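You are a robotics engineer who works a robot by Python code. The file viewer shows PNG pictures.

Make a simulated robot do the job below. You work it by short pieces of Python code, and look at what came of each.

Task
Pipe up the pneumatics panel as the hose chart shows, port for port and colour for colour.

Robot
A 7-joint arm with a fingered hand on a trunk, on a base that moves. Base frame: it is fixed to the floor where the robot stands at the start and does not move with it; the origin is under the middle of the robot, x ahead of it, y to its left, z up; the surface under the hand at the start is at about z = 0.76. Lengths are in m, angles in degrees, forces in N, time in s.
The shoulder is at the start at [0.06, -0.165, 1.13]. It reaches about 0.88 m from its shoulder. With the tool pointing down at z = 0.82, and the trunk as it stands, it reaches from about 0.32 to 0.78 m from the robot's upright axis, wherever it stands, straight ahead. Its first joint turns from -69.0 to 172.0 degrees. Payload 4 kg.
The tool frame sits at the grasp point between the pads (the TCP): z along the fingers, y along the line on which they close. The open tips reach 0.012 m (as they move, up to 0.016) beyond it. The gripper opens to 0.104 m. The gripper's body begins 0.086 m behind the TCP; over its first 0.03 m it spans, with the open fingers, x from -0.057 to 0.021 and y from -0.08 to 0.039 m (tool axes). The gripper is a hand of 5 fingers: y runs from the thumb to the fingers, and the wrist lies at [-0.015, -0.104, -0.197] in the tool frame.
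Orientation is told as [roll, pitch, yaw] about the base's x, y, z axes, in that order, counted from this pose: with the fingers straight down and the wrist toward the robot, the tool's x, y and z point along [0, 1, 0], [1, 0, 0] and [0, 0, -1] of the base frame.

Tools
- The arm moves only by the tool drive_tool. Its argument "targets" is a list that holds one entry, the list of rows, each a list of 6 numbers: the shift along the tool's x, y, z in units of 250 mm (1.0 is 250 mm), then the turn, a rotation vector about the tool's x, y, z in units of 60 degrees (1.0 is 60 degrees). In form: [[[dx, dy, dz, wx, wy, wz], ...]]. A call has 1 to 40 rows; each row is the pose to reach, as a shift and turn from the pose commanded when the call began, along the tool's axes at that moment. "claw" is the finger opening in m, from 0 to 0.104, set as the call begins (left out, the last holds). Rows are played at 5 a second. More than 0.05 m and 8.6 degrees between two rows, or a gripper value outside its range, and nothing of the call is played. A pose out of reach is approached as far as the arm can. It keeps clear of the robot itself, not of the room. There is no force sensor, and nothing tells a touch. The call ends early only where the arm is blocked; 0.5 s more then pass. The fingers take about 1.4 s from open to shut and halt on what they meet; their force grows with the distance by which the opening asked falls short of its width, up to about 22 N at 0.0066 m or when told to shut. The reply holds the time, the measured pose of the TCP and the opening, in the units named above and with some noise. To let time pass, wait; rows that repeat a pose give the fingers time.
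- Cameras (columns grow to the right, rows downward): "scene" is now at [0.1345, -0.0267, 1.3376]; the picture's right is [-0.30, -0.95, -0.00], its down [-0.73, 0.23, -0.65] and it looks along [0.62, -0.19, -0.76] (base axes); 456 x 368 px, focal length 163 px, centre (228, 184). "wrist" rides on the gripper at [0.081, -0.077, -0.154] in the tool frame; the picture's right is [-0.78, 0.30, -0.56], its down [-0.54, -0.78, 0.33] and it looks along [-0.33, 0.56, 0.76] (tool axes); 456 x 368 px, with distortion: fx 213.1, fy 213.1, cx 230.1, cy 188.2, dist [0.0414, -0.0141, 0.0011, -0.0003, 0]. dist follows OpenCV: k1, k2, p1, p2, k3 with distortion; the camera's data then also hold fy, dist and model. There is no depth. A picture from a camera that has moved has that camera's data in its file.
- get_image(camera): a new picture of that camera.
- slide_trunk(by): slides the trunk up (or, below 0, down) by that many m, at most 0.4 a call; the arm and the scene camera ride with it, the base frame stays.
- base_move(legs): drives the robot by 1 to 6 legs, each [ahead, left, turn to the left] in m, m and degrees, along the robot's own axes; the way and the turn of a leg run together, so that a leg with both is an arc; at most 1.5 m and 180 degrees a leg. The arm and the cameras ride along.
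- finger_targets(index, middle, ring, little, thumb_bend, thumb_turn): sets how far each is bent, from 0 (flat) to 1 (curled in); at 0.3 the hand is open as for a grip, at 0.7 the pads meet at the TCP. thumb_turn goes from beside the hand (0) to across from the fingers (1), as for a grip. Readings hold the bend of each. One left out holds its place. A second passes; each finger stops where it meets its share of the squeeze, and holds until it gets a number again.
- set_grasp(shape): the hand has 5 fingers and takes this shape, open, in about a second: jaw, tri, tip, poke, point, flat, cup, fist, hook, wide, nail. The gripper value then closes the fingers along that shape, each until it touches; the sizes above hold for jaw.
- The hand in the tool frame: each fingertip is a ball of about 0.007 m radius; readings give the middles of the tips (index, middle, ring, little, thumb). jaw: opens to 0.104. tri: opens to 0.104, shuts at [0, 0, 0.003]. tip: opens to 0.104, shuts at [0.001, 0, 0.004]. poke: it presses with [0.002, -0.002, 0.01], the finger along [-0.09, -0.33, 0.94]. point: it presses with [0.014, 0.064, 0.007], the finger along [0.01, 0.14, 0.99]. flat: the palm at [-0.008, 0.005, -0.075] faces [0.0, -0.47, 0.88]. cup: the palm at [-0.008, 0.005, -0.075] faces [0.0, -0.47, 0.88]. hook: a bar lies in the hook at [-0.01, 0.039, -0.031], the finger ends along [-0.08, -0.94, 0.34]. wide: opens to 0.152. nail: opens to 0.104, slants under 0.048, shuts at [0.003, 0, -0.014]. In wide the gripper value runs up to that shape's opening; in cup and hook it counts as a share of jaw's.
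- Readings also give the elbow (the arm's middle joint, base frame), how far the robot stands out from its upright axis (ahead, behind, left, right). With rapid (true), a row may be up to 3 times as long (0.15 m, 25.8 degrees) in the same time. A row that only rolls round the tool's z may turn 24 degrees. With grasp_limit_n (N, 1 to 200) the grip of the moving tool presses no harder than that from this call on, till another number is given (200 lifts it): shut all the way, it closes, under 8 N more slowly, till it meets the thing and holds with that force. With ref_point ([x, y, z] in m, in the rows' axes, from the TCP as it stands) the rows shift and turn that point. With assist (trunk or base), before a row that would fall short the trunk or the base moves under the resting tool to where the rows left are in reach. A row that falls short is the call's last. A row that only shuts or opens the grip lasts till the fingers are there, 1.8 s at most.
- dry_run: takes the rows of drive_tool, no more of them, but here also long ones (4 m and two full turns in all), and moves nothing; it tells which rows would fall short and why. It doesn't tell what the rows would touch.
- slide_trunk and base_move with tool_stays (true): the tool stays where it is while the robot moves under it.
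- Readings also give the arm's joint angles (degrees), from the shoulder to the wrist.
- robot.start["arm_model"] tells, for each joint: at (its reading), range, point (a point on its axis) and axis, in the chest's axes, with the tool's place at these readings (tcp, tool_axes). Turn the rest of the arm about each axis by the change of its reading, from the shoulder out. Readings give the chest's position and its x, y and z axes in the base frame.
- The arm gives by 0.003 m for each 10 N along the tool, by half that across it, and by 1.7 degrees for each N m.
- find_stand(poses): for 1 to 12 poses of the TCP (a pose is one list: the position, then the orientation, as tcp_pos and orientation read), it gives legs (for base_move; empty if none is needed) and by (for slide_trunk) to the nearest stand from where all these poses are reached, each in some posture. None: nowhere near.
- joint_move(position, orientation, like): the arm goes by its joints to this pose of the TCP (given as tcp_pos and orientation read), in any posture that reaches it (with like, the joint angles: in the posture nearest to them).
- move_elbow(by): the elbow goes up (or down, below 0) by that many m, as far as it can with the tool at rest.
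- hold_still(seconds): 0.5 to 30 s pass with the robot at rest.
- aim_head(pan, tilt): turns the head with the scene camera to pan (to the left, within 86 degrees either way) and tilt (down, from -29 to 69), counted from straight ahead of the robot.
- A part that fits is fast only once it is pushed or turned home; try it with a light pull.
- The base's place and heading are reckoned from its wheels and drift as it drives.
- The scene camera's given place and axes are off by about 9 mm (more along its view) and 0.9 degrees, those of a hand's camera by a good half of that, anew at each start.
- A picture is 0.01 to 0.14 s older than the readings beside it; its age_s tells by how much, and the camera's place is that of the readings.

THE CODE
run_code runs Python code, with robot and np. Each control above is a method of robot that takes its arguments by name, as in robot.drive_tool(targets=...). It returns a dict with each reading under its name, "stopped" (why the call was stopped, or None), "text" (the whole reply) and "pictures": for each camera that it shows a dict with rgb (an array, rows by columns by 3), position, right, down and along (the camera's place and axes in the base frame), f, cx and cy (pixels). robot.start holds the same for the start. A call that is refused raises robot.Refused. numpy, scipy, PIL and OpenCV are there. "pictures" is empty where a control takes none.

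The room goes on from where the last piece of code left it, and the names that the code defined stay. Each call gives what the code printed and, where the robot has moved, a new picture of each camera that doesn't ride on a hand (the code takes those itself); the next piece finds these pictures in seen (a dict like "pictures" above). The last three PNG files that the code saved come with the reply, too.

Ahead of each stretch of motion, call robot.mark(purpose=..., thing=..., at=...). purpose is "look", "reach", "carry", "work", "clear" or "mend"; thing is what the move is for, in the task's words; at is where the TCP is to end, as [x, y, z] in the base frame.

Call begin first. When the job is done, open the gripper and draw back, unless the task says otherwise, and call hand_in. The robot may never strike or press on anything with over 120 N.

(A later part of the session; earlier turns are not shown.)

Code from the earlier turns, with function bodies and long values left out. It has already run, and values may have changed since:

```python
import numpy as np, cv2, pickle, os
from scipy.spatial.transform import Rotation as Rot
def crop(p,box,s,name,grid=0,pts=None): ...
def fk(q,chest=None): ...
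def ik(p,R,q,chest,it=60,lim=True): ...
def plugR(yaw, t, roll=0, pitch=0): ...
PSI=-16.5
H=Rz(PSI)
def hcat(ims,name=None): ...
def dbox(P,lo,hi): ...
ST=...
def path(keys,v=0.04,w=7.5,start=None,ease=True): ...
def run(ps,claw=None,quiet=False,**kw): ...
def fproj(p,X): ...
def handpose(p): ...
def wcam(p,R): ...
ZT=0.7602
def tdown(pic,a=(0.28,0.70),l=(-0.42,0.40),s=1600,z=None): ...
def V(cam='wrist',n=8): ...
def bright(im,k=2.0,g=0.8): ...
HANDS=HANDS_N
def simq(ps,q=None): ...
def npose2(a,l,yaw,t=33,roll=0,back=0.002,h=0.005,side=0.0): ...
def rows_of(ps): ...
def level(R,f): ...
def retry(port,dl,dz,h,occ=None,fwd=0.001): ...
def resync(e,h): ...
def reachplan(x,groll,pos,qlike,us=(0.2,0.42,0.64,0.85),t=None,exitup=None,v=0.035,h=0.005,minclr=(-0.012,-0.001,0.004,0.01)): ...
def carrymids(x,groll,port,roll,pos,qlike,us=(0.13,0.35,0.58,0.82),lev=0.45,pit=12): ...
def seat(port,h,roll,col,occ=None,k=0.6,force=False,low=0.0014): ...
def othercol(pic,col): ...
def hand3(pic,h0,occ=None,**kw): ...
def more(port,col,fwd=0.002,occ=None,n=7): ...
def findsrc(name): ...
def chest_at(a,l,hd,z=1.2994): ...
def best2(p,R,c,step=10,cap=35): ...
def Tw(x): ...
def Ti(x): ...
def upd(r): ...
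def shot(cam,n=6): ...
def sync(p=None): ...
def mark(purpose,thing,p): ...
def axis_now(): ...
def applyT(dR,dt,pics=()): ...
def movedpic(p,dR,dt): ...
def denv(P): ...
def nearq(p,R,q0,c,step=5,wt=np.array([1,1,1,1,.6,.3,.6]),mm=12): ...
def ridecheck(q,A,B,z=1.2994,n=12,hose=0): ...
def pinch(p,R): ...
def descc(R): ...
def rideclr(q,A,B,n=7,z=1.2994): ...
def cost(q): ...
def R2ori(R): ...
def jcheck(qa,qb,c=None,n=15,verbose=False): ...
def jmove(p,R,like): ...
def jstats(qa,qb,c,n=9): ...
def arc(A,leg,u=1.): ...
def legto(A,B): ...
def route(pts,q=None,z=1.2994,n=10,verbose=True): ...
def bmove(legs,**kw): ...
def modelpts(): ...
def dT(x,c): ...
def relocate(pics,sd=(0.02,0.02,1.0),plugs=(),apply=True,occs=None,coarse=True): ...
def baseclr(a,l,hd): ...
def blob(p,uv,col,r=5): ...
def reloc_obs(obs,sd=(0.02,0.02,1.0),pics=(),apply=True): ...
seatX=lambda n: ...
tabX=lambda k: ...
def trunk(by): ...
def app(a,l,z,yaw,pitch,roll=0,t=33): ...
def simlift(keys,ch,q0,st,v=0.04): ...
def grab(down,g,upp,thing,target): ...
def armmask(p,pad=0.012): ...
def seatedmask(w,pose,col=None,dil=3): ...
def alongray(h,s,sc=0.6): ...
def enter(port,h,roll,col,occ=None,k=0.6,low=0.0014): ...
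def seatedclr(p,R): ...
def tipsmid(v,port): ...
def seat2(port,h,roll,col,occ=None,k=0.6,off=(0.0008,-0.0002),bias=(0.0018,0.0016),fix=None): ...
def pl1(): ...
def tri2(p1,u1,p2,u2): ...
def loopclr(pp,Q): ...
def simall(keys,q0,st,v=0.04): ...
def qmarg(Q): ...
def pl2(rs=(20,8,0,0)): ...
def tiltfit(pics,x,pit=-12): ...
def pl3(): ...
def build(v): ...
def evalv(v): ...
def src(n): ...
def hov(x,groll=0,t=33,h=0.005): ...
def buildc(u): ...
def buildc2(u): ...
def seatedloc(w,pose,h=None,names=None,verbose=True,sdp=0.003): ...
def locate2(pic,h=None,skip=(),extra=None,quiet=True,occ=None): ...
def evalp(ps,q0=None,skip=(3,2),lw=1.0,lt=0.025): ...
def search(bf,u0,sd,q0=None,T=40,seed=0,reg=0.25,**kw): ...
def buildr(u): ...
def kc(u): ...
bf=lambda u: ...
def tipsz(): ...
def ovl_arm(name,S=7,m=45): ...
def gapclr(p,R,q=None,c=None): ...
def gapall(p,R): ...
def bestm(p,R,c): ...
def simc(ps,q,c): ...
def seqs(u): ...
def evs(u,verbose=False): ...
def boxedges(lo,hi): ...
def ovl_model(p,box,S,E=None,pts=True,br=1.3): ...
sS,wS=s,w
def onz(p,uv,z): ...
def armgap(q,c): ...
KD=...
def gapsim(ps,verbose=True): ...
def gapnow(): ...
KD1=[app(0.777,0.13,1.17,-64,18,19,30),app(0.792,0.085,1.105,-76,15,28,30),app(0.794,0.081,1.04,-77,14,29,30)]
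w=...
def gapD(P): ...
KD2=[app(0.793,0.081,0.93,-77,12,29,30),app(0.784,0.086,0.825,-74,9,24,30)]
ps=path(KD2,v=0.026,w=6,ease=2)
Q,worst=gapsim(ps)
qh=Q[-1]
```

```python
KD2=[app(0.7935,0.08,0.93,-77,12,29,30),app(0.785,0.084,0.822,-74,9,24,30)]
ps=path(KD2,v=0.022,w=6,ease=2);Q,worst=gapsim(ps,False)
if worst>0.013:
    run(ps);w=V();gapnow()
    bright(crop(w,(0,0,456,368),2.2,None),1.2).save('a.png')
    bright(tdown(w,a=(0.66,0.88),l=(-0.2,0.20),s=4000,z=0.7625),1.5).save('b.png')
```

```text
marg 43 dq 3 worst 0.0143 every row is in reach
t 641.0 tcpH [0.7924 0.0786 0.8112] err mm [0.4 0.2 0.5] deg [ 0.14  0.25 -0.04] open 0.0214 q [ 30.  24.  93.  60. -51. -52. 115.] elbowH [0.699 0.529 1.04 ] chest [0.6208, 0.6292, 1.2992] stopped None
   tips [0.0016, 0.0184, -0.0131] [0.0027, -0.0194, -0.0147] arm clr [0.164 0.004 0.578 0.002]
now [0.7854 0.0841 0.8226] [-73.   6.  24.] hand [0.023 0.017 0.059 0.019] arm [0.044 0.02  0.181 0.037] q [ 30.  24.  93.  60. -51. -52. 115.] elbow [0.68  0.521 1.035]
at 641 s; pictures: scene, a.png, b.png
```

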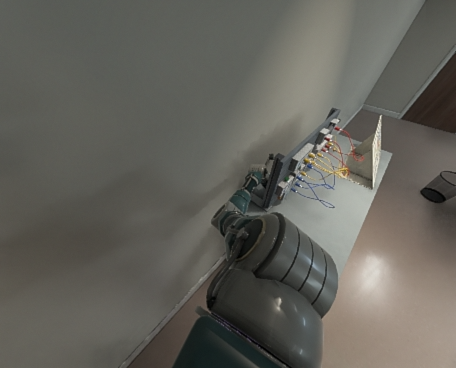

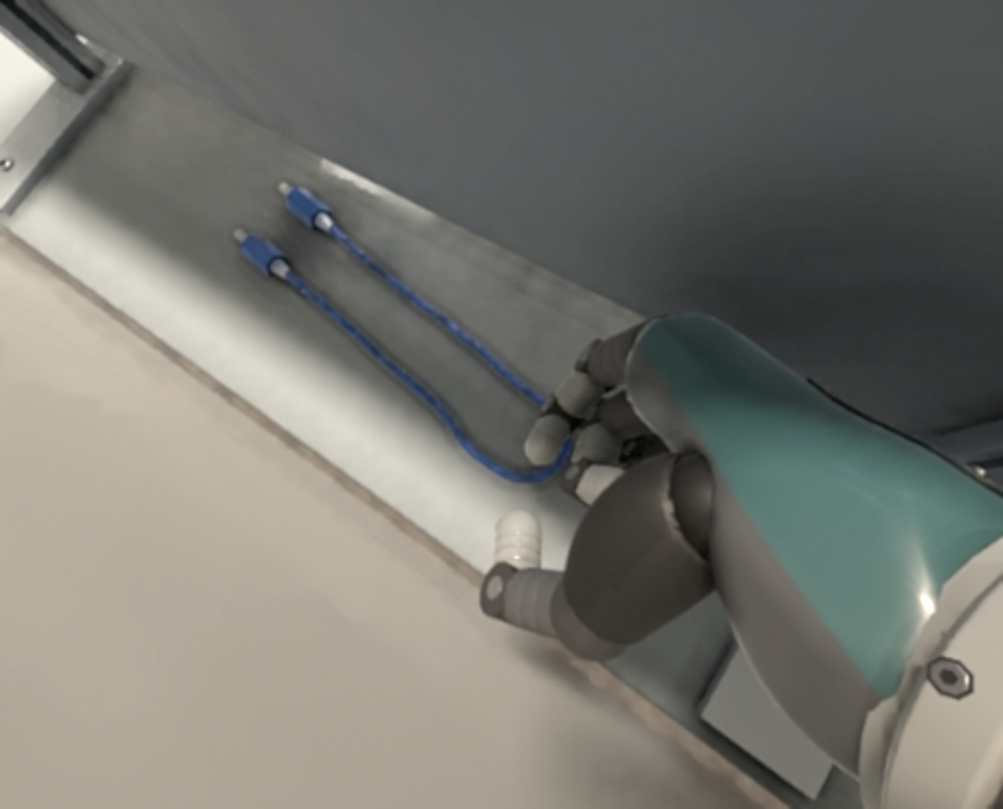

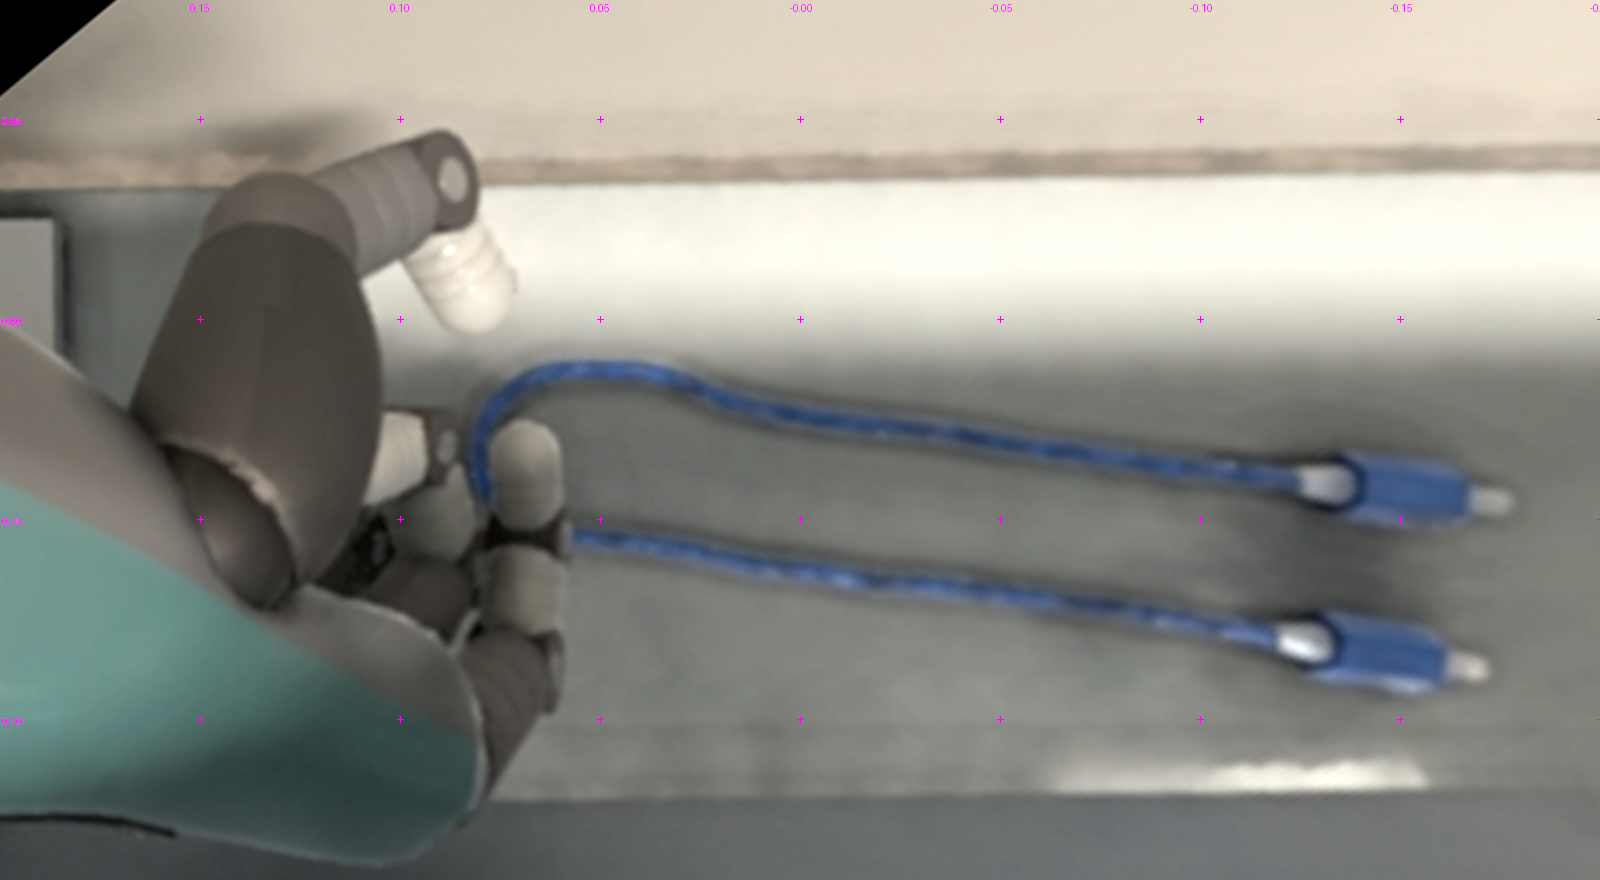

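```python
print(ST.r['bend']);wH=w
mark('reach','blue hose behind the panel (its bend)',H@[0.785,0.067,0.767])
r=robot.finger_targets(index=0.62,thumb_bend=0.62);upd(r);print(r['text'])
w=V();bright(crop(w,(130,100,400,330),4,None),1.2).save('a.png')
```

```text
[0.72, 0.93, 0.95, 0.96, 0.5, 1.0]
time: 642.3
tcp_pos: [0.8012, -0.1513, 0.8112]
orientation: [39.6, 23.5, -176.9]
opening: 0.0076
shape: fingers
bend: [0.73, 0.93, 0.95, 0.96, 0.6, 1.0]
fingertips: [[0.006, 0.0125, -0.0104], [-0.0081, -0.0036, -0.0468], [-0.0261, -0.0072, -0.0549], [-0.0359, -0.0082, -0.0613], [0.0013, -0.0104, -0.005]]
joint angles: [29.6, 24.2, 92.5, 60.2, -51.0, -52.4, 115.3]
elbow: [0.8213, 0.3072, 1.0383]
trunk travel left (down, up): [-0.794, 0.116]
robot x, y, heading: [0.6189, 0.6371, -1.0]
stands out: [0.28, 0.24, 0.24, 0.794]
chest position: [0.6208, 0.6292, 1.2992]
chest axes: [[0.9998, -0.0183, -0.0012], [0.0183, 0.9998, 0.0041], [0.0011, -0.0041, 1.0]]
head pan, tilt: [-61.9, 48.0]
at 642 s; pictures: scene, a.png
```

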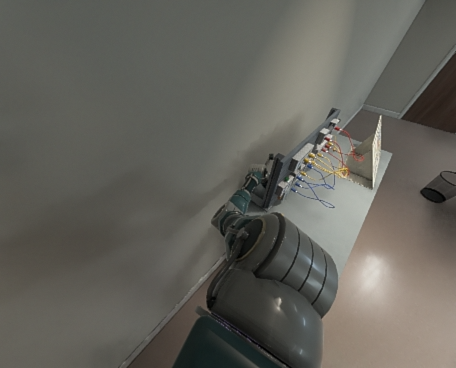

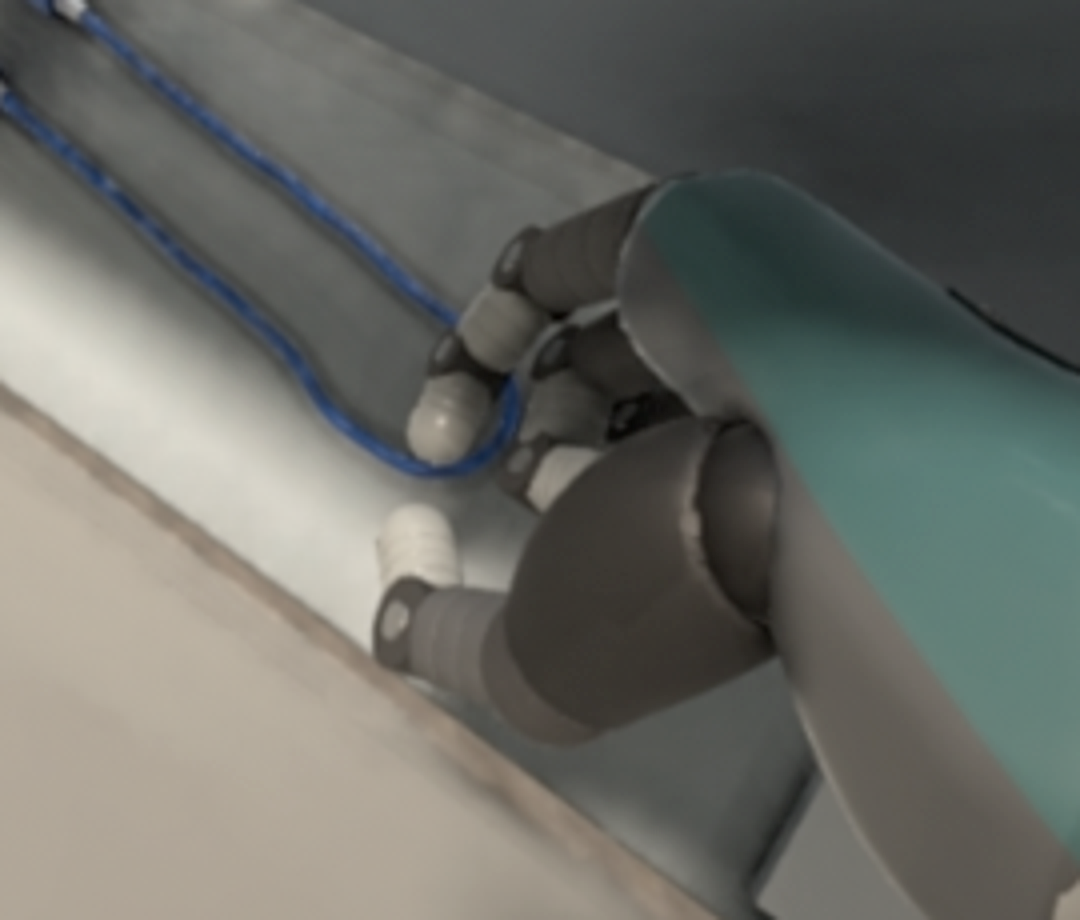

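```python
print(w['r']['bend'],w['r']['fingertips'],w['r']['opening'],w['r']['time'])
r=robot.get_image(camera='wrist');print(r['bend'],r['fingertips'],r['opening'],r['time'],r['shape'])
gapnow()
for k in('W7','W8','W9','W10','W11','W12','W13','W14','W15','W16','W17','W18'):
    if k in ST.views and 'r' in ST.views[k]:rr=ST.views[k]['r'];print(k,rr.get('shape'),rr.get('opening'),rr.get('bend'),rr.get('fingertips'))
print({k:robot.start[k] for k in('shape','opening','bend','fingertips') if k in robot.start})
```

```text
[0.73, 0.93, 0.95, 0.96, 0.6, 1.0] [[0.006, 0.0125, -0.0104], [-0.0081, -0.0036, -0.0468], [-0.0261, -0.0072, -0.0549], [-0.0359, -0.0082, -0.0613], [0.0013, -0.0104, -0.005]] 0.0076 642.3
Traceback (most recent call last):
  File "code348", line 2, in <module>
    r=robot.get_image(camera='wrist');print(r['bend'],r['fingertips'],r['opening'],r['time'],r['shape'])
                                            ~^^^^^^^^
KeyError: 'bend'
at 642 s; pictures: none, as the robot has not moved
```

```python
print(list(r.keys()));print(r['text'])
gapnow()
seen_=set()
for k,v_ in ST.views.items():
    rr=v_.get('r')
    if rr and 'bend' in rr:
        key=(rr.get('shape'),tuple(rr['bend']))
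        if key in seen_ or rr.get('shape')=='nail' and 0.004<rr['opening']<0.03:continue
        seen_.add(key);print(k,rr.get('shape'),rr.get('opening'),rr.get('bend'),rr['fingertips'][0],rr['fingertips'][4],rr['fingertips'][2])
print({k:robot.start[k] for k in('shape','opening','bend','fingertips') if k in robot.start})
```

```text
['stopped', 'text', 'taken', 'pictures']
taken
now [0.786  0.084  0.8226] [-73.   6.  24.] hand [0.023 0.017 0.059 0.018] arm [0.044 0.02  0.181 0.036] q [ 30.  24.  92.  60. -51. -52. 115.] elbow [0.681 0.521 1.035]
W0 jaw 0.104 [0.3, 0.3, 0.3, 0.3, 0.3, 0.97] [0.0059, 0.0574, 0.0024] [0.0001, -0.0591, 0.0025] [-0.0284, 0.0586, -0.0007]
W5 tip 0.0247 [0.59, 0.93, 0.95, 0.96, 0.6, 1.0] [0.0013, 0.02, 0.0043] [0.0003, -0.0223, 0.0027] [-0.0247, -0.007, -0.056]
W9 tip 0.0074 [0.64, 0.93, 0.95, 0.96, 0.67, 1.0] [0.0008, 0.0132, 0.0049] [0.002, -0.0153, 0.0048] [-0.0247, -0.007, -0.056]
W10 tip 0.0 [0.7, 0.95, 0.97, 0.99, 0.7, 1.0] [0.0026, 0.0044, 0.0034] [-0.0015, -0.0038, 0.0025] [-0.0254, -0.0075, -0.0592]
W11 tip 0.0079 [0.63, 0.93, 0.95, 0.96, 0.65, 1.0] [-0.0002, 0.0129, 0.0047] [0.0011, -0.0147, 0.0051] [-0.025, -0.0062, -0.055]
W12 tip 0.0 [0.7, 0.94, 0.96, 0.97, 0.7, 1.0] [0.0022, 0.0038, 0.0039] [0.0, -0.0074, 0.0035] [-0.0256, -0.0069, -0.0573]
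W15 tip 0.0095 [0.71, 0.97, 0.99, 1.0, 0.66, 1.0] [0.002, 0.0054, 0.0019] [0.0013, -0.0087, 0.0007] [-0.0258, -0.0084, -0.0614]
W16 tip 0.0083 [0.71, 1.0, 1.0, 1.0, 0.66, 1.0] [0.0022, 0.0051, 0.0026] [0.0013, -0.0087, 0.0007] [-0.0251, -0.0051, -0.0657]
W30 nail 0.0025 [0.76, 1.0, 1.0, 1.0, 1.0, 1.0] [0.0036, 0.0058, -0.0145] [0.0001, -0.0088, -0.0157] [-0.0256, -0.0052, -0.0661]
W31 nail 0.0001 [0.77, 1.0, 1.0, 1.0, 0.52, 1.0] [0.0042, 0.003, -0.0139] [0.0036, -0.0062, -0.0151] [-0.0253, -0.004, -0.066]
W52 nail 0.0008 [0.75, 0.94, 0.96, 0.97, 0.52, 1.0] [0.0023, 0.01, -0.0132] [0.0021, -0.006, -0.0153] [-0.025, -0.0067, -0.0559]
W54 nail 0.0036 [0.75, 0.99, 1.0, 1.0, 0.51, 1.0] [0.0047, 0.0098, -0.0144] [0.001, -0.0067, -0.0159] [-0.0248, -0.0046, -0.0629]
W55 nail 0.0 [0.75, 1.0, 1.0, 1.0, 0.53, 1.0] [0.0038, 0.0085, -0.0136] [0.004, -0.0045, -0.0151] [-0.0252, -0.0037, -0.0652]
W57 flat 0.0002 [0.01, 0.05, 0.08, 0.14, 0.34, 0.17] [0.0113, 0.0954, -0.0224] [0.0465, 0.0532, -0.047] [-0.032, 0.089, -0.0158]
W59 flat 0.0959 [0.0, 0.0, 0.0, 0.0, 0.7, 0.0] [0.0105, 0.0961, -0.0245] [0.0414, 0.0556, -0.0471] [-0.033, 0.0985, -0.0238]
W61 flat 0.0 [0.0, 0.0, 0.01, 0.0, 0.32, 0.0] [0.0114, 0.0972, -0.0248] [0.0414, 0.0556, -0.0471] [-0.0331, 0.0969, -0.024]
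W64 flat 0.0959 [0.0, 0.0, 0.0, 0.0, 0.32, 0.0] [0.0114, 0.0958, -0.0235] [0.0421, 0.0568, -0.0462] [-0.0321, 0.0987, -0.0256]
W74 nail 0.0001 [0.76, 0.95, 0.97, 0.98, 0.5, 1.0] [0.0049, 0.0049, -0.0131] [0.0014, -0.007, -0.0146] [-0.025, -0.007, -0.0578]
W75 nail 0.0396 [0.65, 0.93, 0.95, 0.96, 0.44, 1.0] [0.0011, 0.0271, -0.0137] [0.001, -0.0274, -0.0151] [-0.0253, -0.0066, -0.0547]
W82 nail 0.0038 [0.74, 1.0, 1.0, 1.0, 0.5, 1.0] [0.0033, 0.0091, -0.012] [0.0019, -0.0128, -0.0146] [-0.0264, -0.0049, -0.0655]
W98 nail 0.0002 [0.76, 0.97, 0.98, 0.99, 0.5, 1.0] [0.008, 0.0046, -0.0133] [0.0044, -0.0098, -0.0153] [-0.0253, -0.0069, -0.0592]
W194 nail 0.0488 [0.6, 0.93, 0.95, 0.96, 0.39, 1.0] [0.0012, 0.0309, -0.013] [0.0, -0.0306, -0.0142] [-0.0243, -0.0069, -0.0555]
W198 nail 0.0475 [0.61, 0.93, 0.95, 0.96, 0.39, 1.0] [0.0011, 0.0306, -0.0129] [0.001, -0.0317, -0.0141] [-0.0243, -0.0069, -0.0555]
W230 nail 0.0487 [0.6, 0.93, 0.95, 0.96, 0.38, 1.0] [0.0009, 0.0307, -0.0136] [0.0006, -0.0323, -0.014] [-0.0251, -0.0064, -0.0541]
S232 nail 0.0479 [0.61, 0.93, 0.95, 0.96, 0.38, 1.0] [0.0009, 0.0307, -0.0136] [0.0006, -0.0323, -0.014] [-0.0251, -0.0064, -0.0541]
W262 fingers 0.0076 [0.73, 0.93, 0.95, 0.96, 0.6, 1.0] [0.006, 0.0125, -0.0104] [0.0013, -0.0104, -0.005] [-0.0261, -0.0072, -0.0549]
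{'shape': 'jaw', 'opening': 0.104, 'bend': [0.3, 0.3, 0.3, 0.3, 0.3, 0.97], 'fingertips': [[0.0059, 0.0574, 0.0024], [-0.0111, 0.0585, 0.0041], [-0.0284, 0.0586, -0.0007], [-0.0429, 0.0573, -0.0187], [0.0001, -0.0591, 0.0025]]}
at 642 s; pictures: none, as the robot has not moved
```

```python
r=robot.hold_still(seconds=0.5);upd(r);print(r['bend'],r['fingertips'],r['opening'],r['shape'])
w=V();tc=wcam(np.zeros(3),np.eye(3));ft=np.array(r['fingertips'])
im=bright(crop(w,(190,160,300,280),8,None,pts=fproj(tc,ft[[0,4]])),1.2);im.save('a.png')
```

```text
[0.73, 0.93, 0.95, 0.96, 0.61, 1.0] [[0.006, 0.0093, -0.0086], [-0.0081, -0.0036, -0.0468], [-0.0261, -0.0072, -0.0549], [-0.0359, -0.0082, -0.0613], [-0.0001, -0.01, -0.0033]] 0.0057 fingers
at 643 s; pictures: scene, a.png
```

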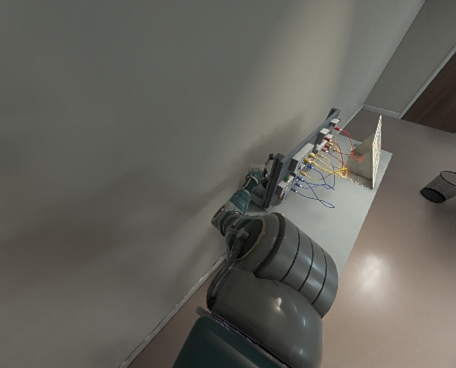

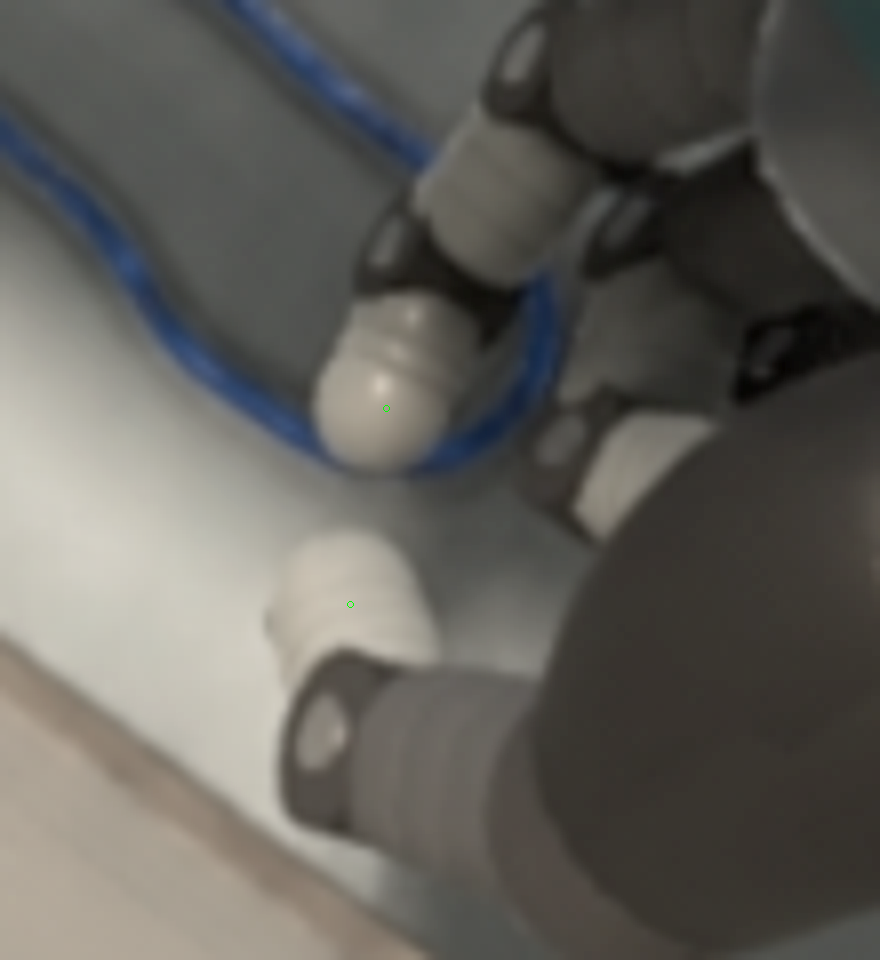

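```python
for k in range(2):
    r=robot.hold_still(seconds=1.0);upd(r);print(r['time'],r['bend'],r['fingertips'][0],r['fingertips'][4],r['opening'])
w=V();ft=np.array(r['fingertips'])
bright(crop(w,(190,160,300,280),8,None,pts=fproj(tc,ft[[0,4]])),1.2).save('a.png')
```

```text
643.8 [0.75, 0.93, 0.95, 0.96, 0.61, 1.0] [0.0063, 0.0031, -0.0089] [-0.0039, -0.0135, 0.0014] 0.0072
644.8 [0.73, 0.93, 0.95, 0.96, 0.63, 1.0] [0.0055, 0.0052, -0.0046] [-0.006, -0.0175, 0.0026] 0.0115
at 645 s; pictures: scene, a.png
```

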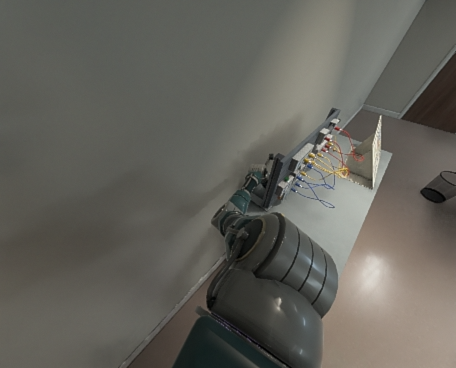

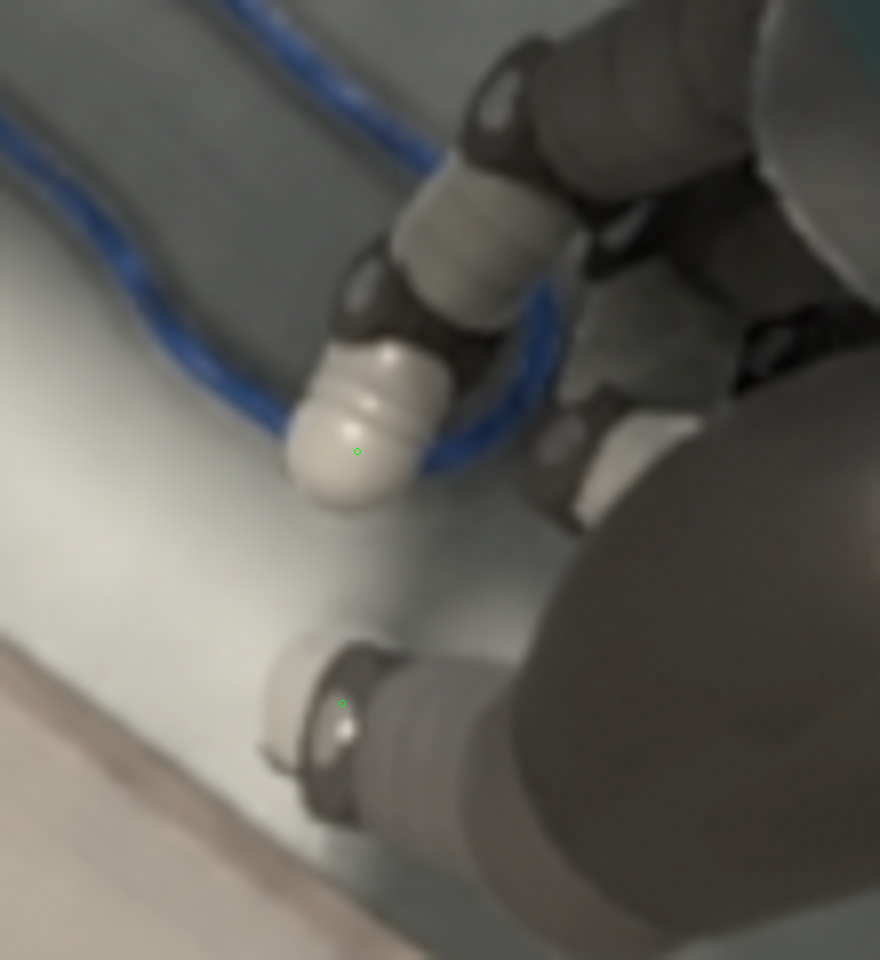

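```python
last=np.array(ST.r['fingertips'])
for k in range(5):
    r=robot.hold_still(seconds=1.0);upd(r);ft=np.array(r['fingertips']);print(r['time'],r['bend'],r['fingertips'][0],r['fingertips'][4],r['opening'])
    if np.abs(ft-last).max()<0.0004:break
    last=ft
w=V()
bright(crop(w,(170,140,320,300),6,None,pts=fproj(tc,ft[[0,4]])),1.2).save('a.png')
```

```text
645.8 [0.72, 0.93, 0.95, 0.96, 0.63, 1.0] [0.0064, 0.0082, -0.0026] [-0.0056, -0.0168, 0.0034] 0.0134
646.8 [0.7, 0.93, 0.95, 0.96, 0.65, 1.0] [0.006, 0.0119, 0.0016] [-0.0056, -0.0168, 0.0034] 0.0165
647.8 [0.63, 0.93, 0.95, 0.96, 0.64, 1.0] [0.0058, 0.0155, 0.0041] [-0.0056, -0.0168, 0.0034] 0.0206
648.8 [0.62, 0.93, 0.95, 0.96, 0.64, 1.0] [0.0063, 0.0178, 0.004] [-0.0056, -0.0168, 0.0034] 0.0219
649.8 [0.62, 0.93, 0.95, 0.96, 0.64, 1.0] [0.0063, 0.0178, 0.004] [-0.0056, -0.0168, 0.0034] 0.0219
at 650 s; pictures: scene, a.png
```

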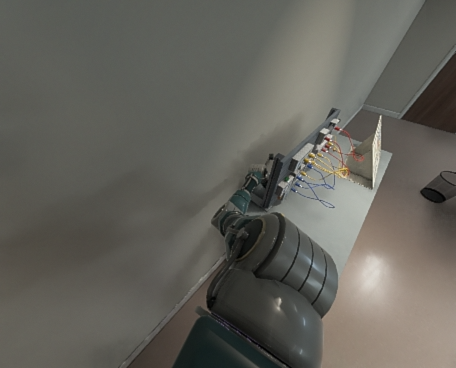

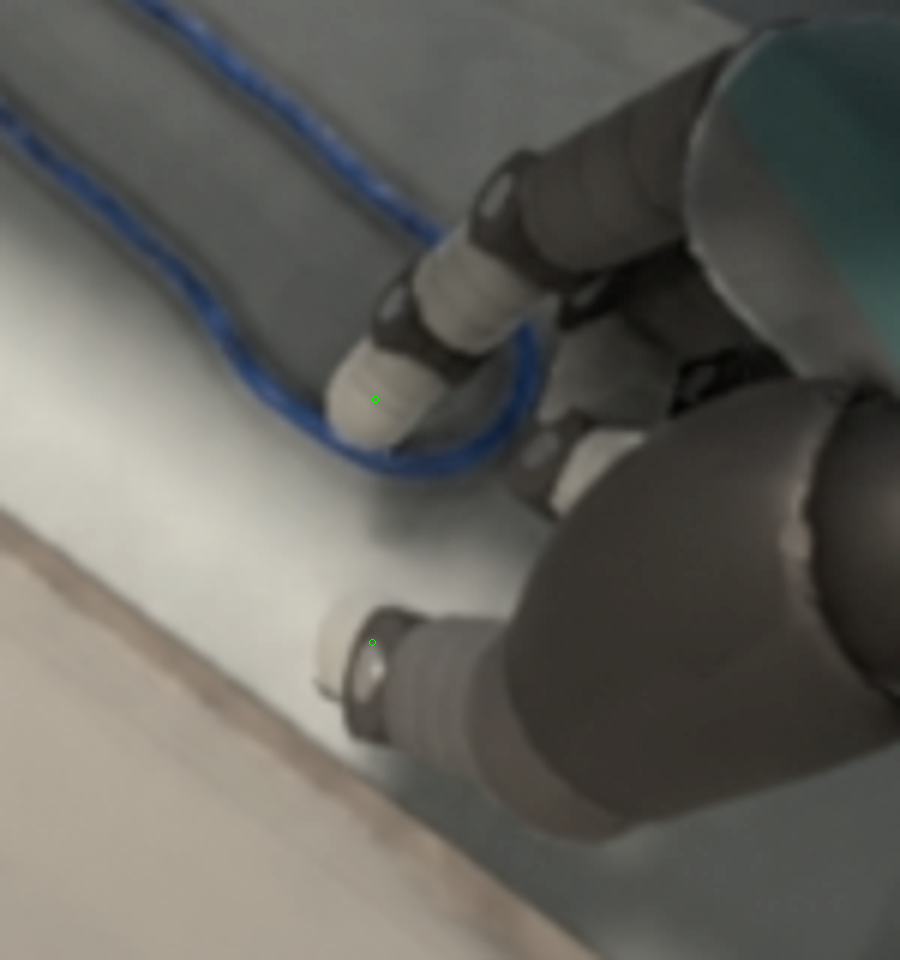

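```python
r=robot.finger_targets(thumb_turn=0.945);upd(r);print(r['time'],r['bend'],r['fingertips'][0],r['fingertips'][4],r['opening'])
r=robot.hold_still(seconds=0.6);upd(r);print(r['time'],r['bend'],r['fingertips'][0],r['fingertips'][4],r['opening'])
w=V();ft=np.array(r['fingertips'])
bright(crop(w,(170,140,320,300),6,None,pts=fproj(tc,ft[[0,4]])),1.2).save('a.png')
```

```text
650.8 [0.62, 0.93, 0.95, 0.96, 0.63, 0.98] [0.0063, 0.0178, 0.004] [0.0068, -0.019, 0.0035] 0.0216
651.4 [0.62, 0.93, 0.95, 0.96, 0.62, 0.97] [0.0063, 0.0178, 0.004] [0.007, -0.0196, 0.0034] 0.0216
at 651 s; pictures: scene, a.png
```

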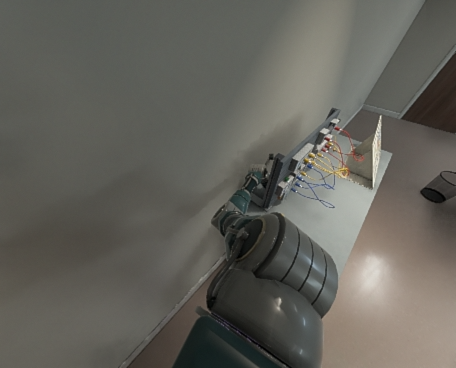

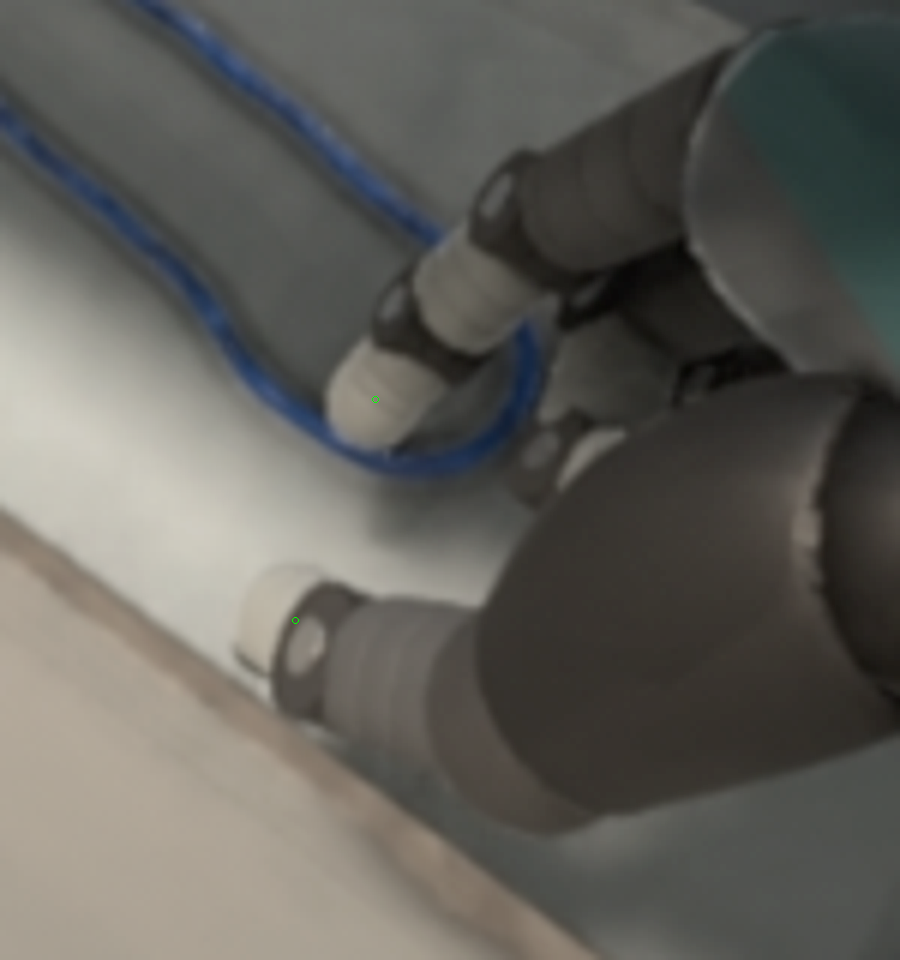

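```python
TP=np.array([0.0066,-0.0006,0.0037])
def tp(a,l,z,yaw,t,roll=0):
    R=plugR(PSI+yaw,t,roll);return H@[a,l,z]-R@TP,R
def tpos(p,R):return H.T@(p+R@TP)
def gapall(p,R):
    S=np.vstack([HANDS[:17],[[0.083,-0.081,-0.16,0.019],[0.05,-0.08,-0.16,0.008],[0.0063,0.018,0.004,0.007],[0.007,-0.0196,0.0034,0.007],[-0.015,-0.104,-0.197,0.044]]]).copy();S[16,3]=0.038
    S[6]=[0.006,0.026,-0.015,0.008];S[7]=[0.007,0.036,-0.042,0.009];S[8]=[0.006,-0.033,-0.02,0.01];S[9]=[0.006,-0.042,-0.06,0.015]
    return gapD((S[:,:3]@R.T+p)@H)-S[:,3]
def lowclr(p,R):
    P_=HANDS[[0,1,2,3,4,5,11],:3]@R.T+p;return (P_[:,2]-HANDS[[0,1,2,3,4,5,11],3]-ZT).min()
sync(w)
for a_,l_ in((0.785,0.068),(0.781,0.073),(0.777,0.076)):
  for t_ in(40,43,45):
    out=[]
    for y in range(-70,-40,1):
        G_=tp(a_,l_,ZT+0.0068,y,t_,-1);q,e=ik(*G_,ST.q.copy(),ST.ch);hg=gapall(*G_).min(1);ag=armgap(q,ST.ch);out.append((round(min(hg.min(),ag.min()),4),y,hg.round(3),ag.round(3),q.round(),round(lowclr(*G_),4)))
    print(a_,l_,t_,max(out,key=lambda x:x[0]))
print(tpos(ST.cp,ST.cR))
bright(tdown(w,a=(0.72,0.86),l=(0.0,0.14),s=6000,z=0.7625),1.5).save('b.png')
```

```text
0.785 0.068 40 (np.float64(0.005), -51, array([0.006, 0.005, 0.038, 0.006]), array([0.047, 0.031, 0.118, 0.046]), array([ 19.,  23.,  83.,  49., -67., -40., 122.]), np.float64(0.0069))
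0.785 0.068 43 (np.float64(0.0062), -54, array([0.008, 0.006, 0.031, 0.007]), array([0.054, 0.038, 0.114, 0.041]), array([ 19.,  23.,  82.,  47., -72., -40., 131.]), np.float64(0.0032))
0.785 0.068 45 (np.float64(0.0068), -56, array([0.01 , 0.008, 0.026, 0.007]), array([0.059, 0.043, 0.111, 0.038]), array([ 19.,  23.,  82.,  46., -76., -41., 137.]), np.float64(0.0007))
0.781 0.073 40 (np.float64(0.0045), -54, array([0.005, 0.004, 0.034, 0.005]), array([0.054, 0.038, 0.12 , 0.041]), array([ 20.,  22.,  83.,  49., -69., -42., 125.]), np.float64(0.0069))
0.781 0.073 43 (np.float64(0.0059), -57, array([0.008, 0.007, 0.027, 0.006]), array([0.061, 0.045, 0.116, 0.036]), array([ 20.,  22.,  82.,  47., -74., -43., 133.]), np.float64(0.0032))
0.781 0.073 45 (np.float64(0.0062), -58, array([0.008, 0.006, 0.023, 0.007]), array([0.064, 0.048, 0.113, 0.035]), array([ 20.,  22.,  82.,  47., -77., -42., 138.]), np.float64(0.0007))
0.777 0.076 40 (np.float64(0.0044), -57, array([0.004, 0.005, 0.032, 0.005]), array([0.06 , 0.043, 0.121, 0.035]), array([ 20.,  22.,  83.,  49., -71., -45., 128.]), np.float64(0.0069))
0.777 0.076 43 (np.float64(0.0035), -61, array([0.008, 0.004, 0.025, 0.004]), array([0.069, 0.052, 0.117, 0.027]), array([ 21.,  23.,  82.,  46., -77., -46., 138.]), np.float64(0.0032))
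0.777 0.076 45 (np.float64(0.0028), -62, array([0.009, 0.003, 0.021, 0.004]), array([0.072, 0.055, 0.114, 0.026]), array([ 21.,  23.,  82.,  45., -80., -46., 142.]), np.float64(0.0007))
[0.7948 0.0729 0.812 ]
at 651 s; pictures: b.png
```

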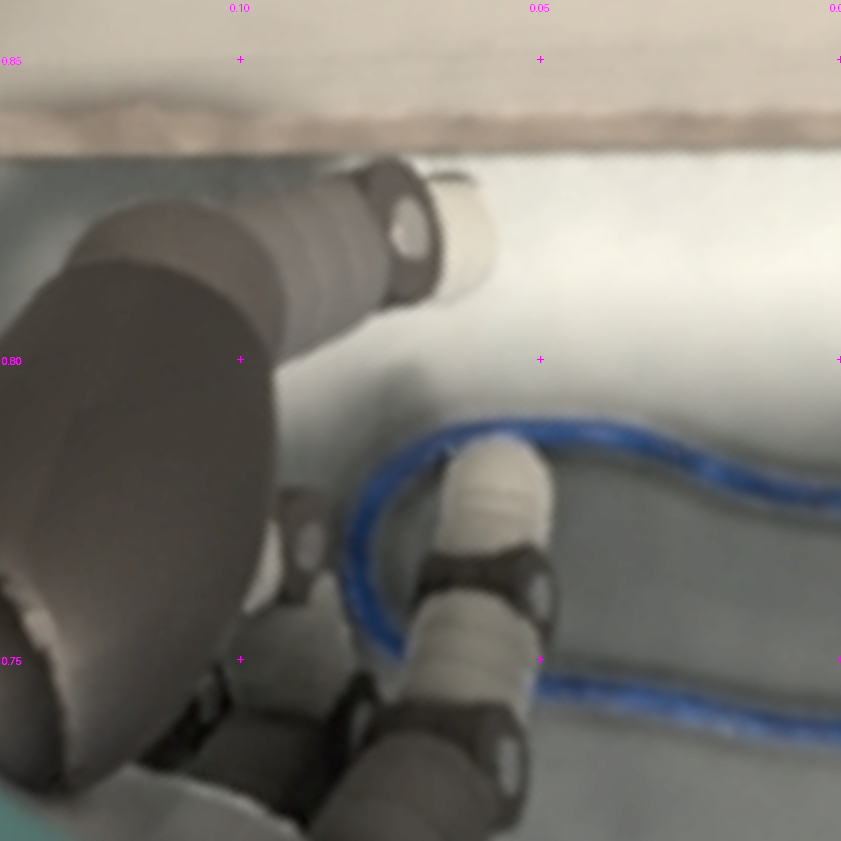

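```python
def gapsim(ps,verbose=True):
    Q,mg,dq=simq(ps);worst=9
    for p,q in zip(ps,Q):
        hg=gapall(*p).min(1);ag=armgap(q,ST.ch);worst=min(worst,hg.min(),ag.min())
        if verbose:print(tpos(*p).round(3),q.round(),hg.round(3),ag.round(3),round(lowclr(*p),3))
    print('marg',round(qmarg(Q)),'dq',round(dq),'worst',round(worst,4),robot.dry_run(targets=[rows_of(ps[:40])])['text'].split('\n')[0]);return Q,worst
def gapnow():
    print('now',tpos(ST.p,ST.R).round(4),'hand',gapall(ST.p,ST.R).min(1).round(3),gapall(ST.p,ST.R).argmin(1),'arm',armgap(ST.q,ST.ch).round(3),'q',ST.q.round(),'low',round(lowclr(ST.p,ST.R),4),'tips',tipsz())
HV=tp(0.7835,0.068,ZT+0.021,-55,43.5,-1)
ps=path([HV],v=0.008,w=3.5,ease=2);Q,worst=gapsim(ps)
if worst>0.0045:
    run(ps);w=V();gapnow();ft=np.array(ST.r['fingertips']);sync(w)
    print([(H.T@(ST.cp+ST.cR@f)).round(4) for f in ft[[0,4]]])
    hcat([bright(crop(w,(0,0,456,368),2.2,None),1.2),bright(tdown(w,a=(0.72,0.86),l=(0.0,0.14),s=6000,z=0.7625),1.5)],'a.png')
```

```text
[0.794 0.073 0.81 ] [ 29.  24.  92.  60. -52. -52. 116.] [0.022 0.015 0.056 0.019] [0.046 0.023 0.178 0.035] 0.038
[0.793 0.072 0.807] [ 28.  23.  91.  59. -54. -50. 117.] [0.022 0.014 0.055 0.018] [0.048 0.026 0.172 0.035] 0.036
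[0.792 0.071 0.803] [ 27.  23.  90.  58. -56. -49. 118.] [0.021 0.014 0.053 0.017] [0.05  0.028 0.166 0.035] 0.033
[0.79  0.071 0.8  ] [ 26.  23.  89.  57. -57. -47. 119.] [0.019 0.013 0.052 0.016] [0.051 0.031 0.16  0.035] 0.031
[0.789 0.07  0.796] [ 25.  22.  88.  56. -60. -46. 120.] [0.017 0.012 0.051 0.016] [0.053 0.033 0.154 0.035] 0.028
[0.788 0.07  0.793] [ 23.  22.  86.  55. -62. -45. 122.] [0.014 0.01  0.05  0.016] [0.054 0.035 0.147 0.036] 0.025
[0.786 0.069 0.789] [ 22.  22.  85.  54. -64. -44. 123.] [0.012 0.009 0.05  0.015] [0.054 0.037 0.14  0.037] 0.023
[0.785 0.069 0.786] [ 21.  22.  84.  53. -67. -43. 125.] [0.01  0.008 0.047 0.012] [0.055 0.038 0.133 0.038] 0.02
[0.784 0.068 0.783] [ 20.  22.  83.  52. -69. -42. 127.] [0.009 0.007 0.044 0.009] [0.055 0.039 0.128 0.039] 0.018
[0.784 0.068 0.782] [ 19.  22.  82.  51. -70. -42. 128.] [0.008 0.006 0.042 0.008] [0.055 0.04  0.125 0.04 ] 0.017
[0.784 0.068 0.781] [ 19.  22.  82.  51. -70. -42. 128.] [0.008 0.006 0.042 0.008] [0.056 0.04  0.125 0.04 ] 0.017
[0.784 0.068 0.781] [ 19.  22.  82.  51. -70. -42. 128.] [0.008 0.006 0.042 0.008] [0.056 0.04  0.125 0.04 ] 0.017
marg 44 dq 3 worst 0.006 every row is in reach
t 653.9 tcpH [0.7794 0.0727 0.7798] err mm [ 0.6 -0.9  0.4] deg [ 0.16  0.11 -0.15] open 0.0216 q [ 19.  22.  82.  51. -70. -42. 128.] elbowH [0.654 0.53  1.01 ] chest [0.6206, 0.6294, 1.2992] stopped None
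   tips [0.0063, 0.0178, 0.004] [0.007, -0.0196, 0.0034] arm clr [0.092 0.012 0.6   0.001]
now [0.7841 0.067  0.7816] hand [0.008 0.007 0.043 0.006] [11 15 12 17] arm [0.053 0.038 0.126 0.041] q [ 19.  22.  82.  51. -70. -42. 128.] low 0.0174 tips [0.0213 0.0216]
[array([0.768 , 0.0573, 0.7807]), array([0.7987, 0.0786, 0.781 ])]
at 654 s; pictures: scene, a.png
```

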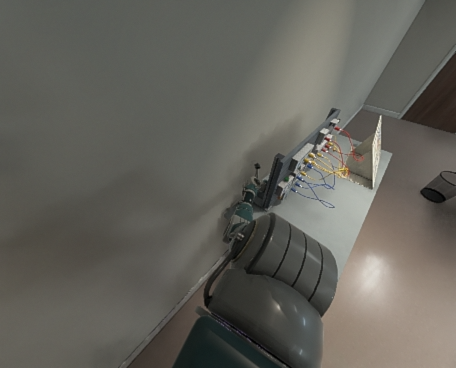

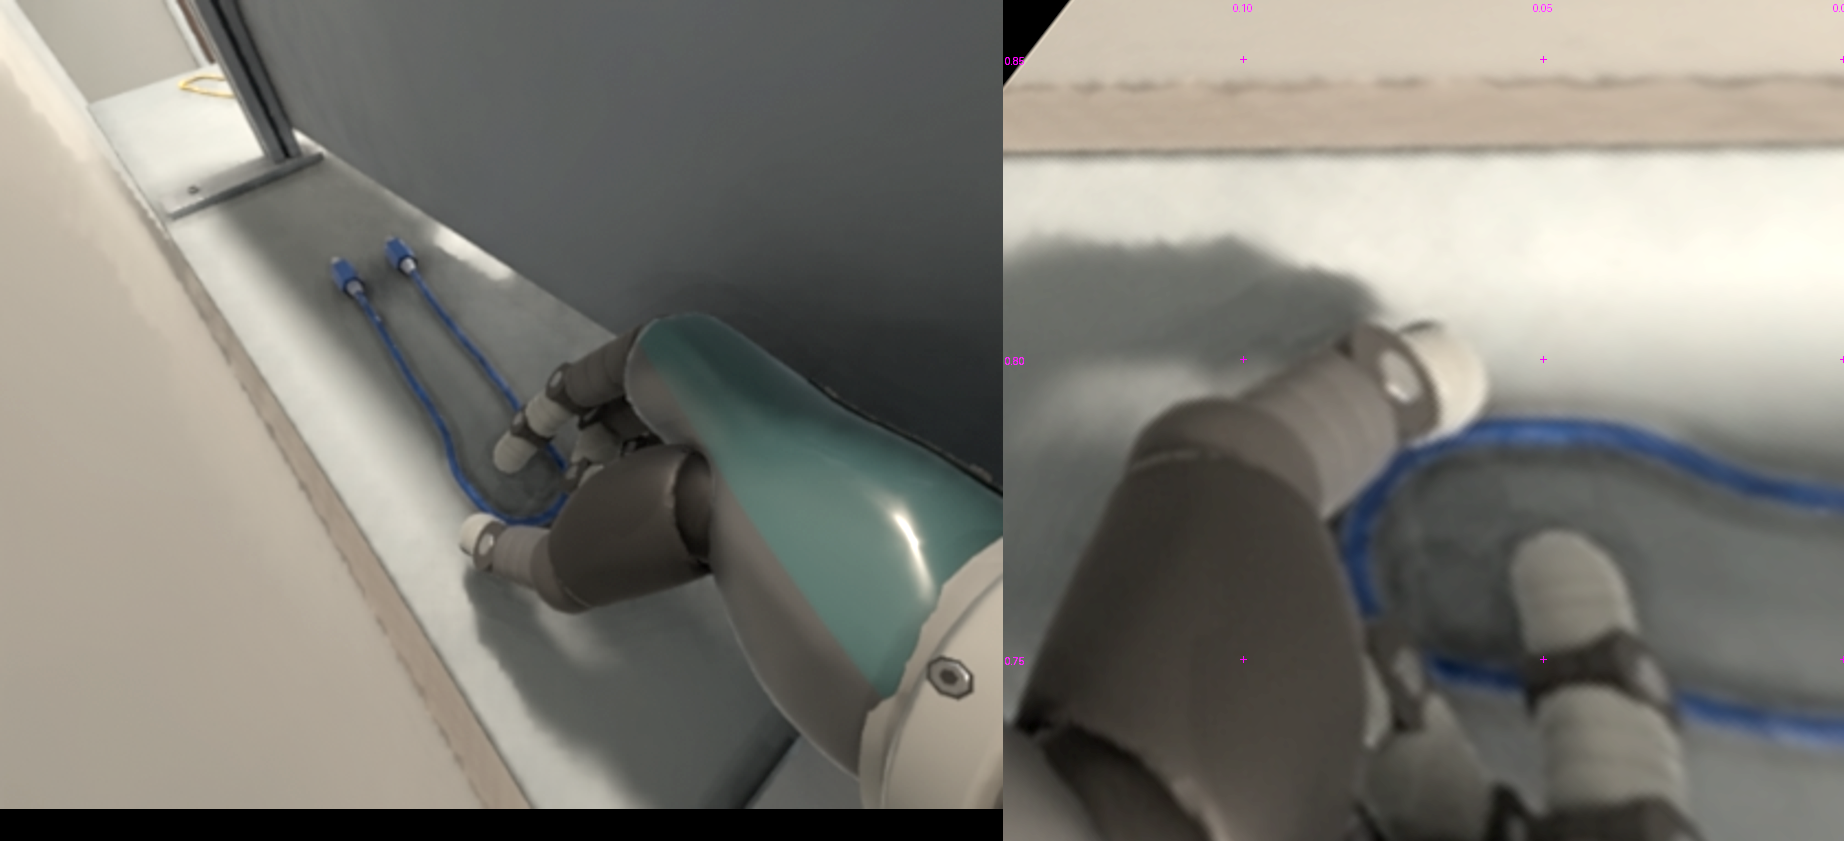

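```python
GP=tp(0.7838,0.0685,ZT+0.0052,-55,43.5,-1)
run(path([(GP[0]+[0,0,0.004],GP[1]),GP],v=0.005,ease=1)+[GP],quiet=True);gapnow()
r=robot.finger_targets(index=0.71,thumb_bend=0.71);upd(r);print(r['time'],r['bend'],r['fingertips'][0],r['fingertips'][4],r['opening']);gapnow()
w=V();ft=np.array(ST.r['fingertips'])
bright(crop(w,(170,150,300,280),7,None,pts=fproj(tc,ft[[0,4]])),1.3).save('a.png')
```

```text
now [0.7843 0.0664 0.7692] hand [0.009 0.008 0.032 0.006] [11 15 12 17] arm [0.053 0.037 0.115 0.041] q [ 18.  23.  81.  46. -72. -41. 133.] low 0.0048 tips [0.008  0.0108]
656.8 [0.64, 0.93, 0.95, 0.96, 0.72, 0.97] [0.0065, 0.016, 0.0029] [0.0084, -0.0069, 0.0034] 0.0077
now [0.7843 0.0666 0.7691] hand [0.009 0.007 0.032 0.006] [11 15 12 17] arm [0.053 0.037 0.114 0.041] q [ 18.  23.  81.  46. -72. -41. 133.] low 0.0047 tips [0.0098 0.0103]
at 657 s; pictures: scene, a.png
```

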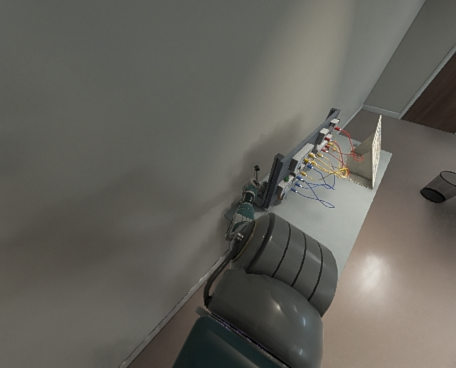

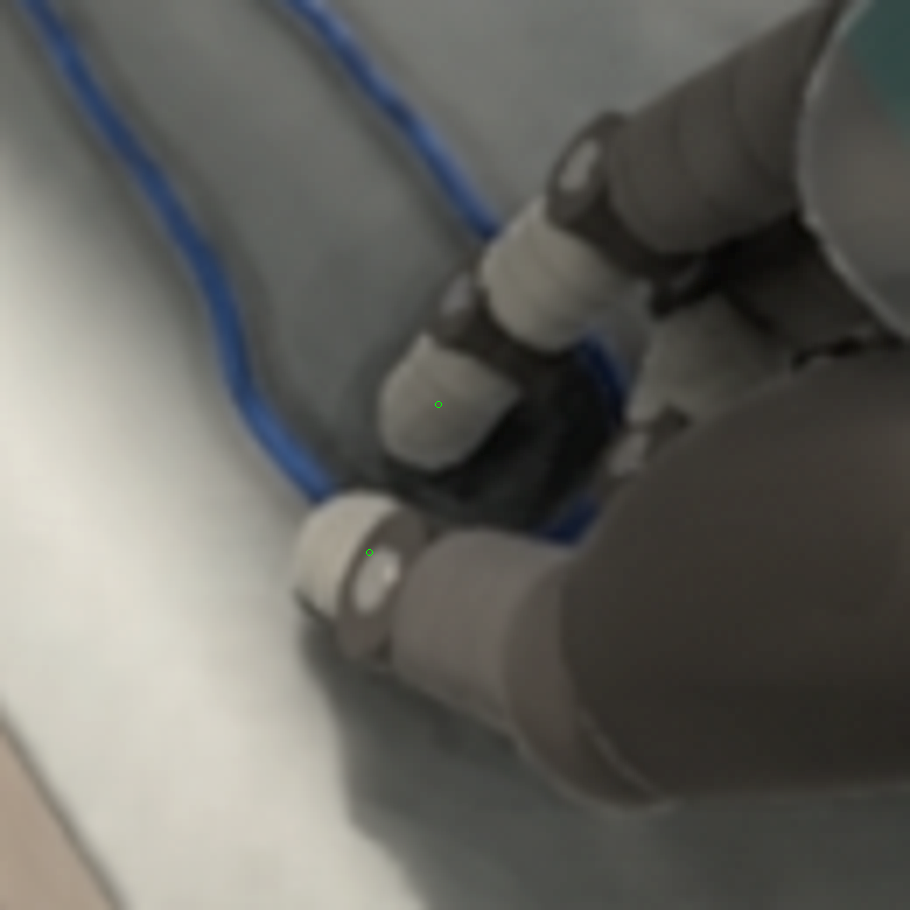

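```python
t_,R_=handpose(w);print([(H.T@(t_+R_@f)).round(4) for f in ft[[0,4]]],'err',(H.T@(t_-ST.cp)*1000).round(1),np.degrees(H.T@Rot.from_matrix(R_@ST.cR.T).as_rotvec()).round(2))
print(ST.r['fingertips'])
wp=ST.views['W%d'%(ST.n-1)]
hcat([bright(tdown(x_,a=(0.73,0.82),l=(0.0,0.11),s=8000,z=0.7625),1.5) for x_ in(wp,w)],'a.png')
```

```text
[array([0.7691, 0.0574, 0.7686]), array([0.7889, 0.0691, 0.7691])] err [-0.7 -2.1  2.3] [-0.12  0.01 -0.17]
[[0.0065, 0.016, 0.0029], [-0.0081, -0.0036, -0.0468], [-0.0261, -0.0072, -0.0549], [-0.0359, -0.0082, -0.0613], [0.0084, -0.0069, 0.0034]]
at 657 s; pictures: a.png
```

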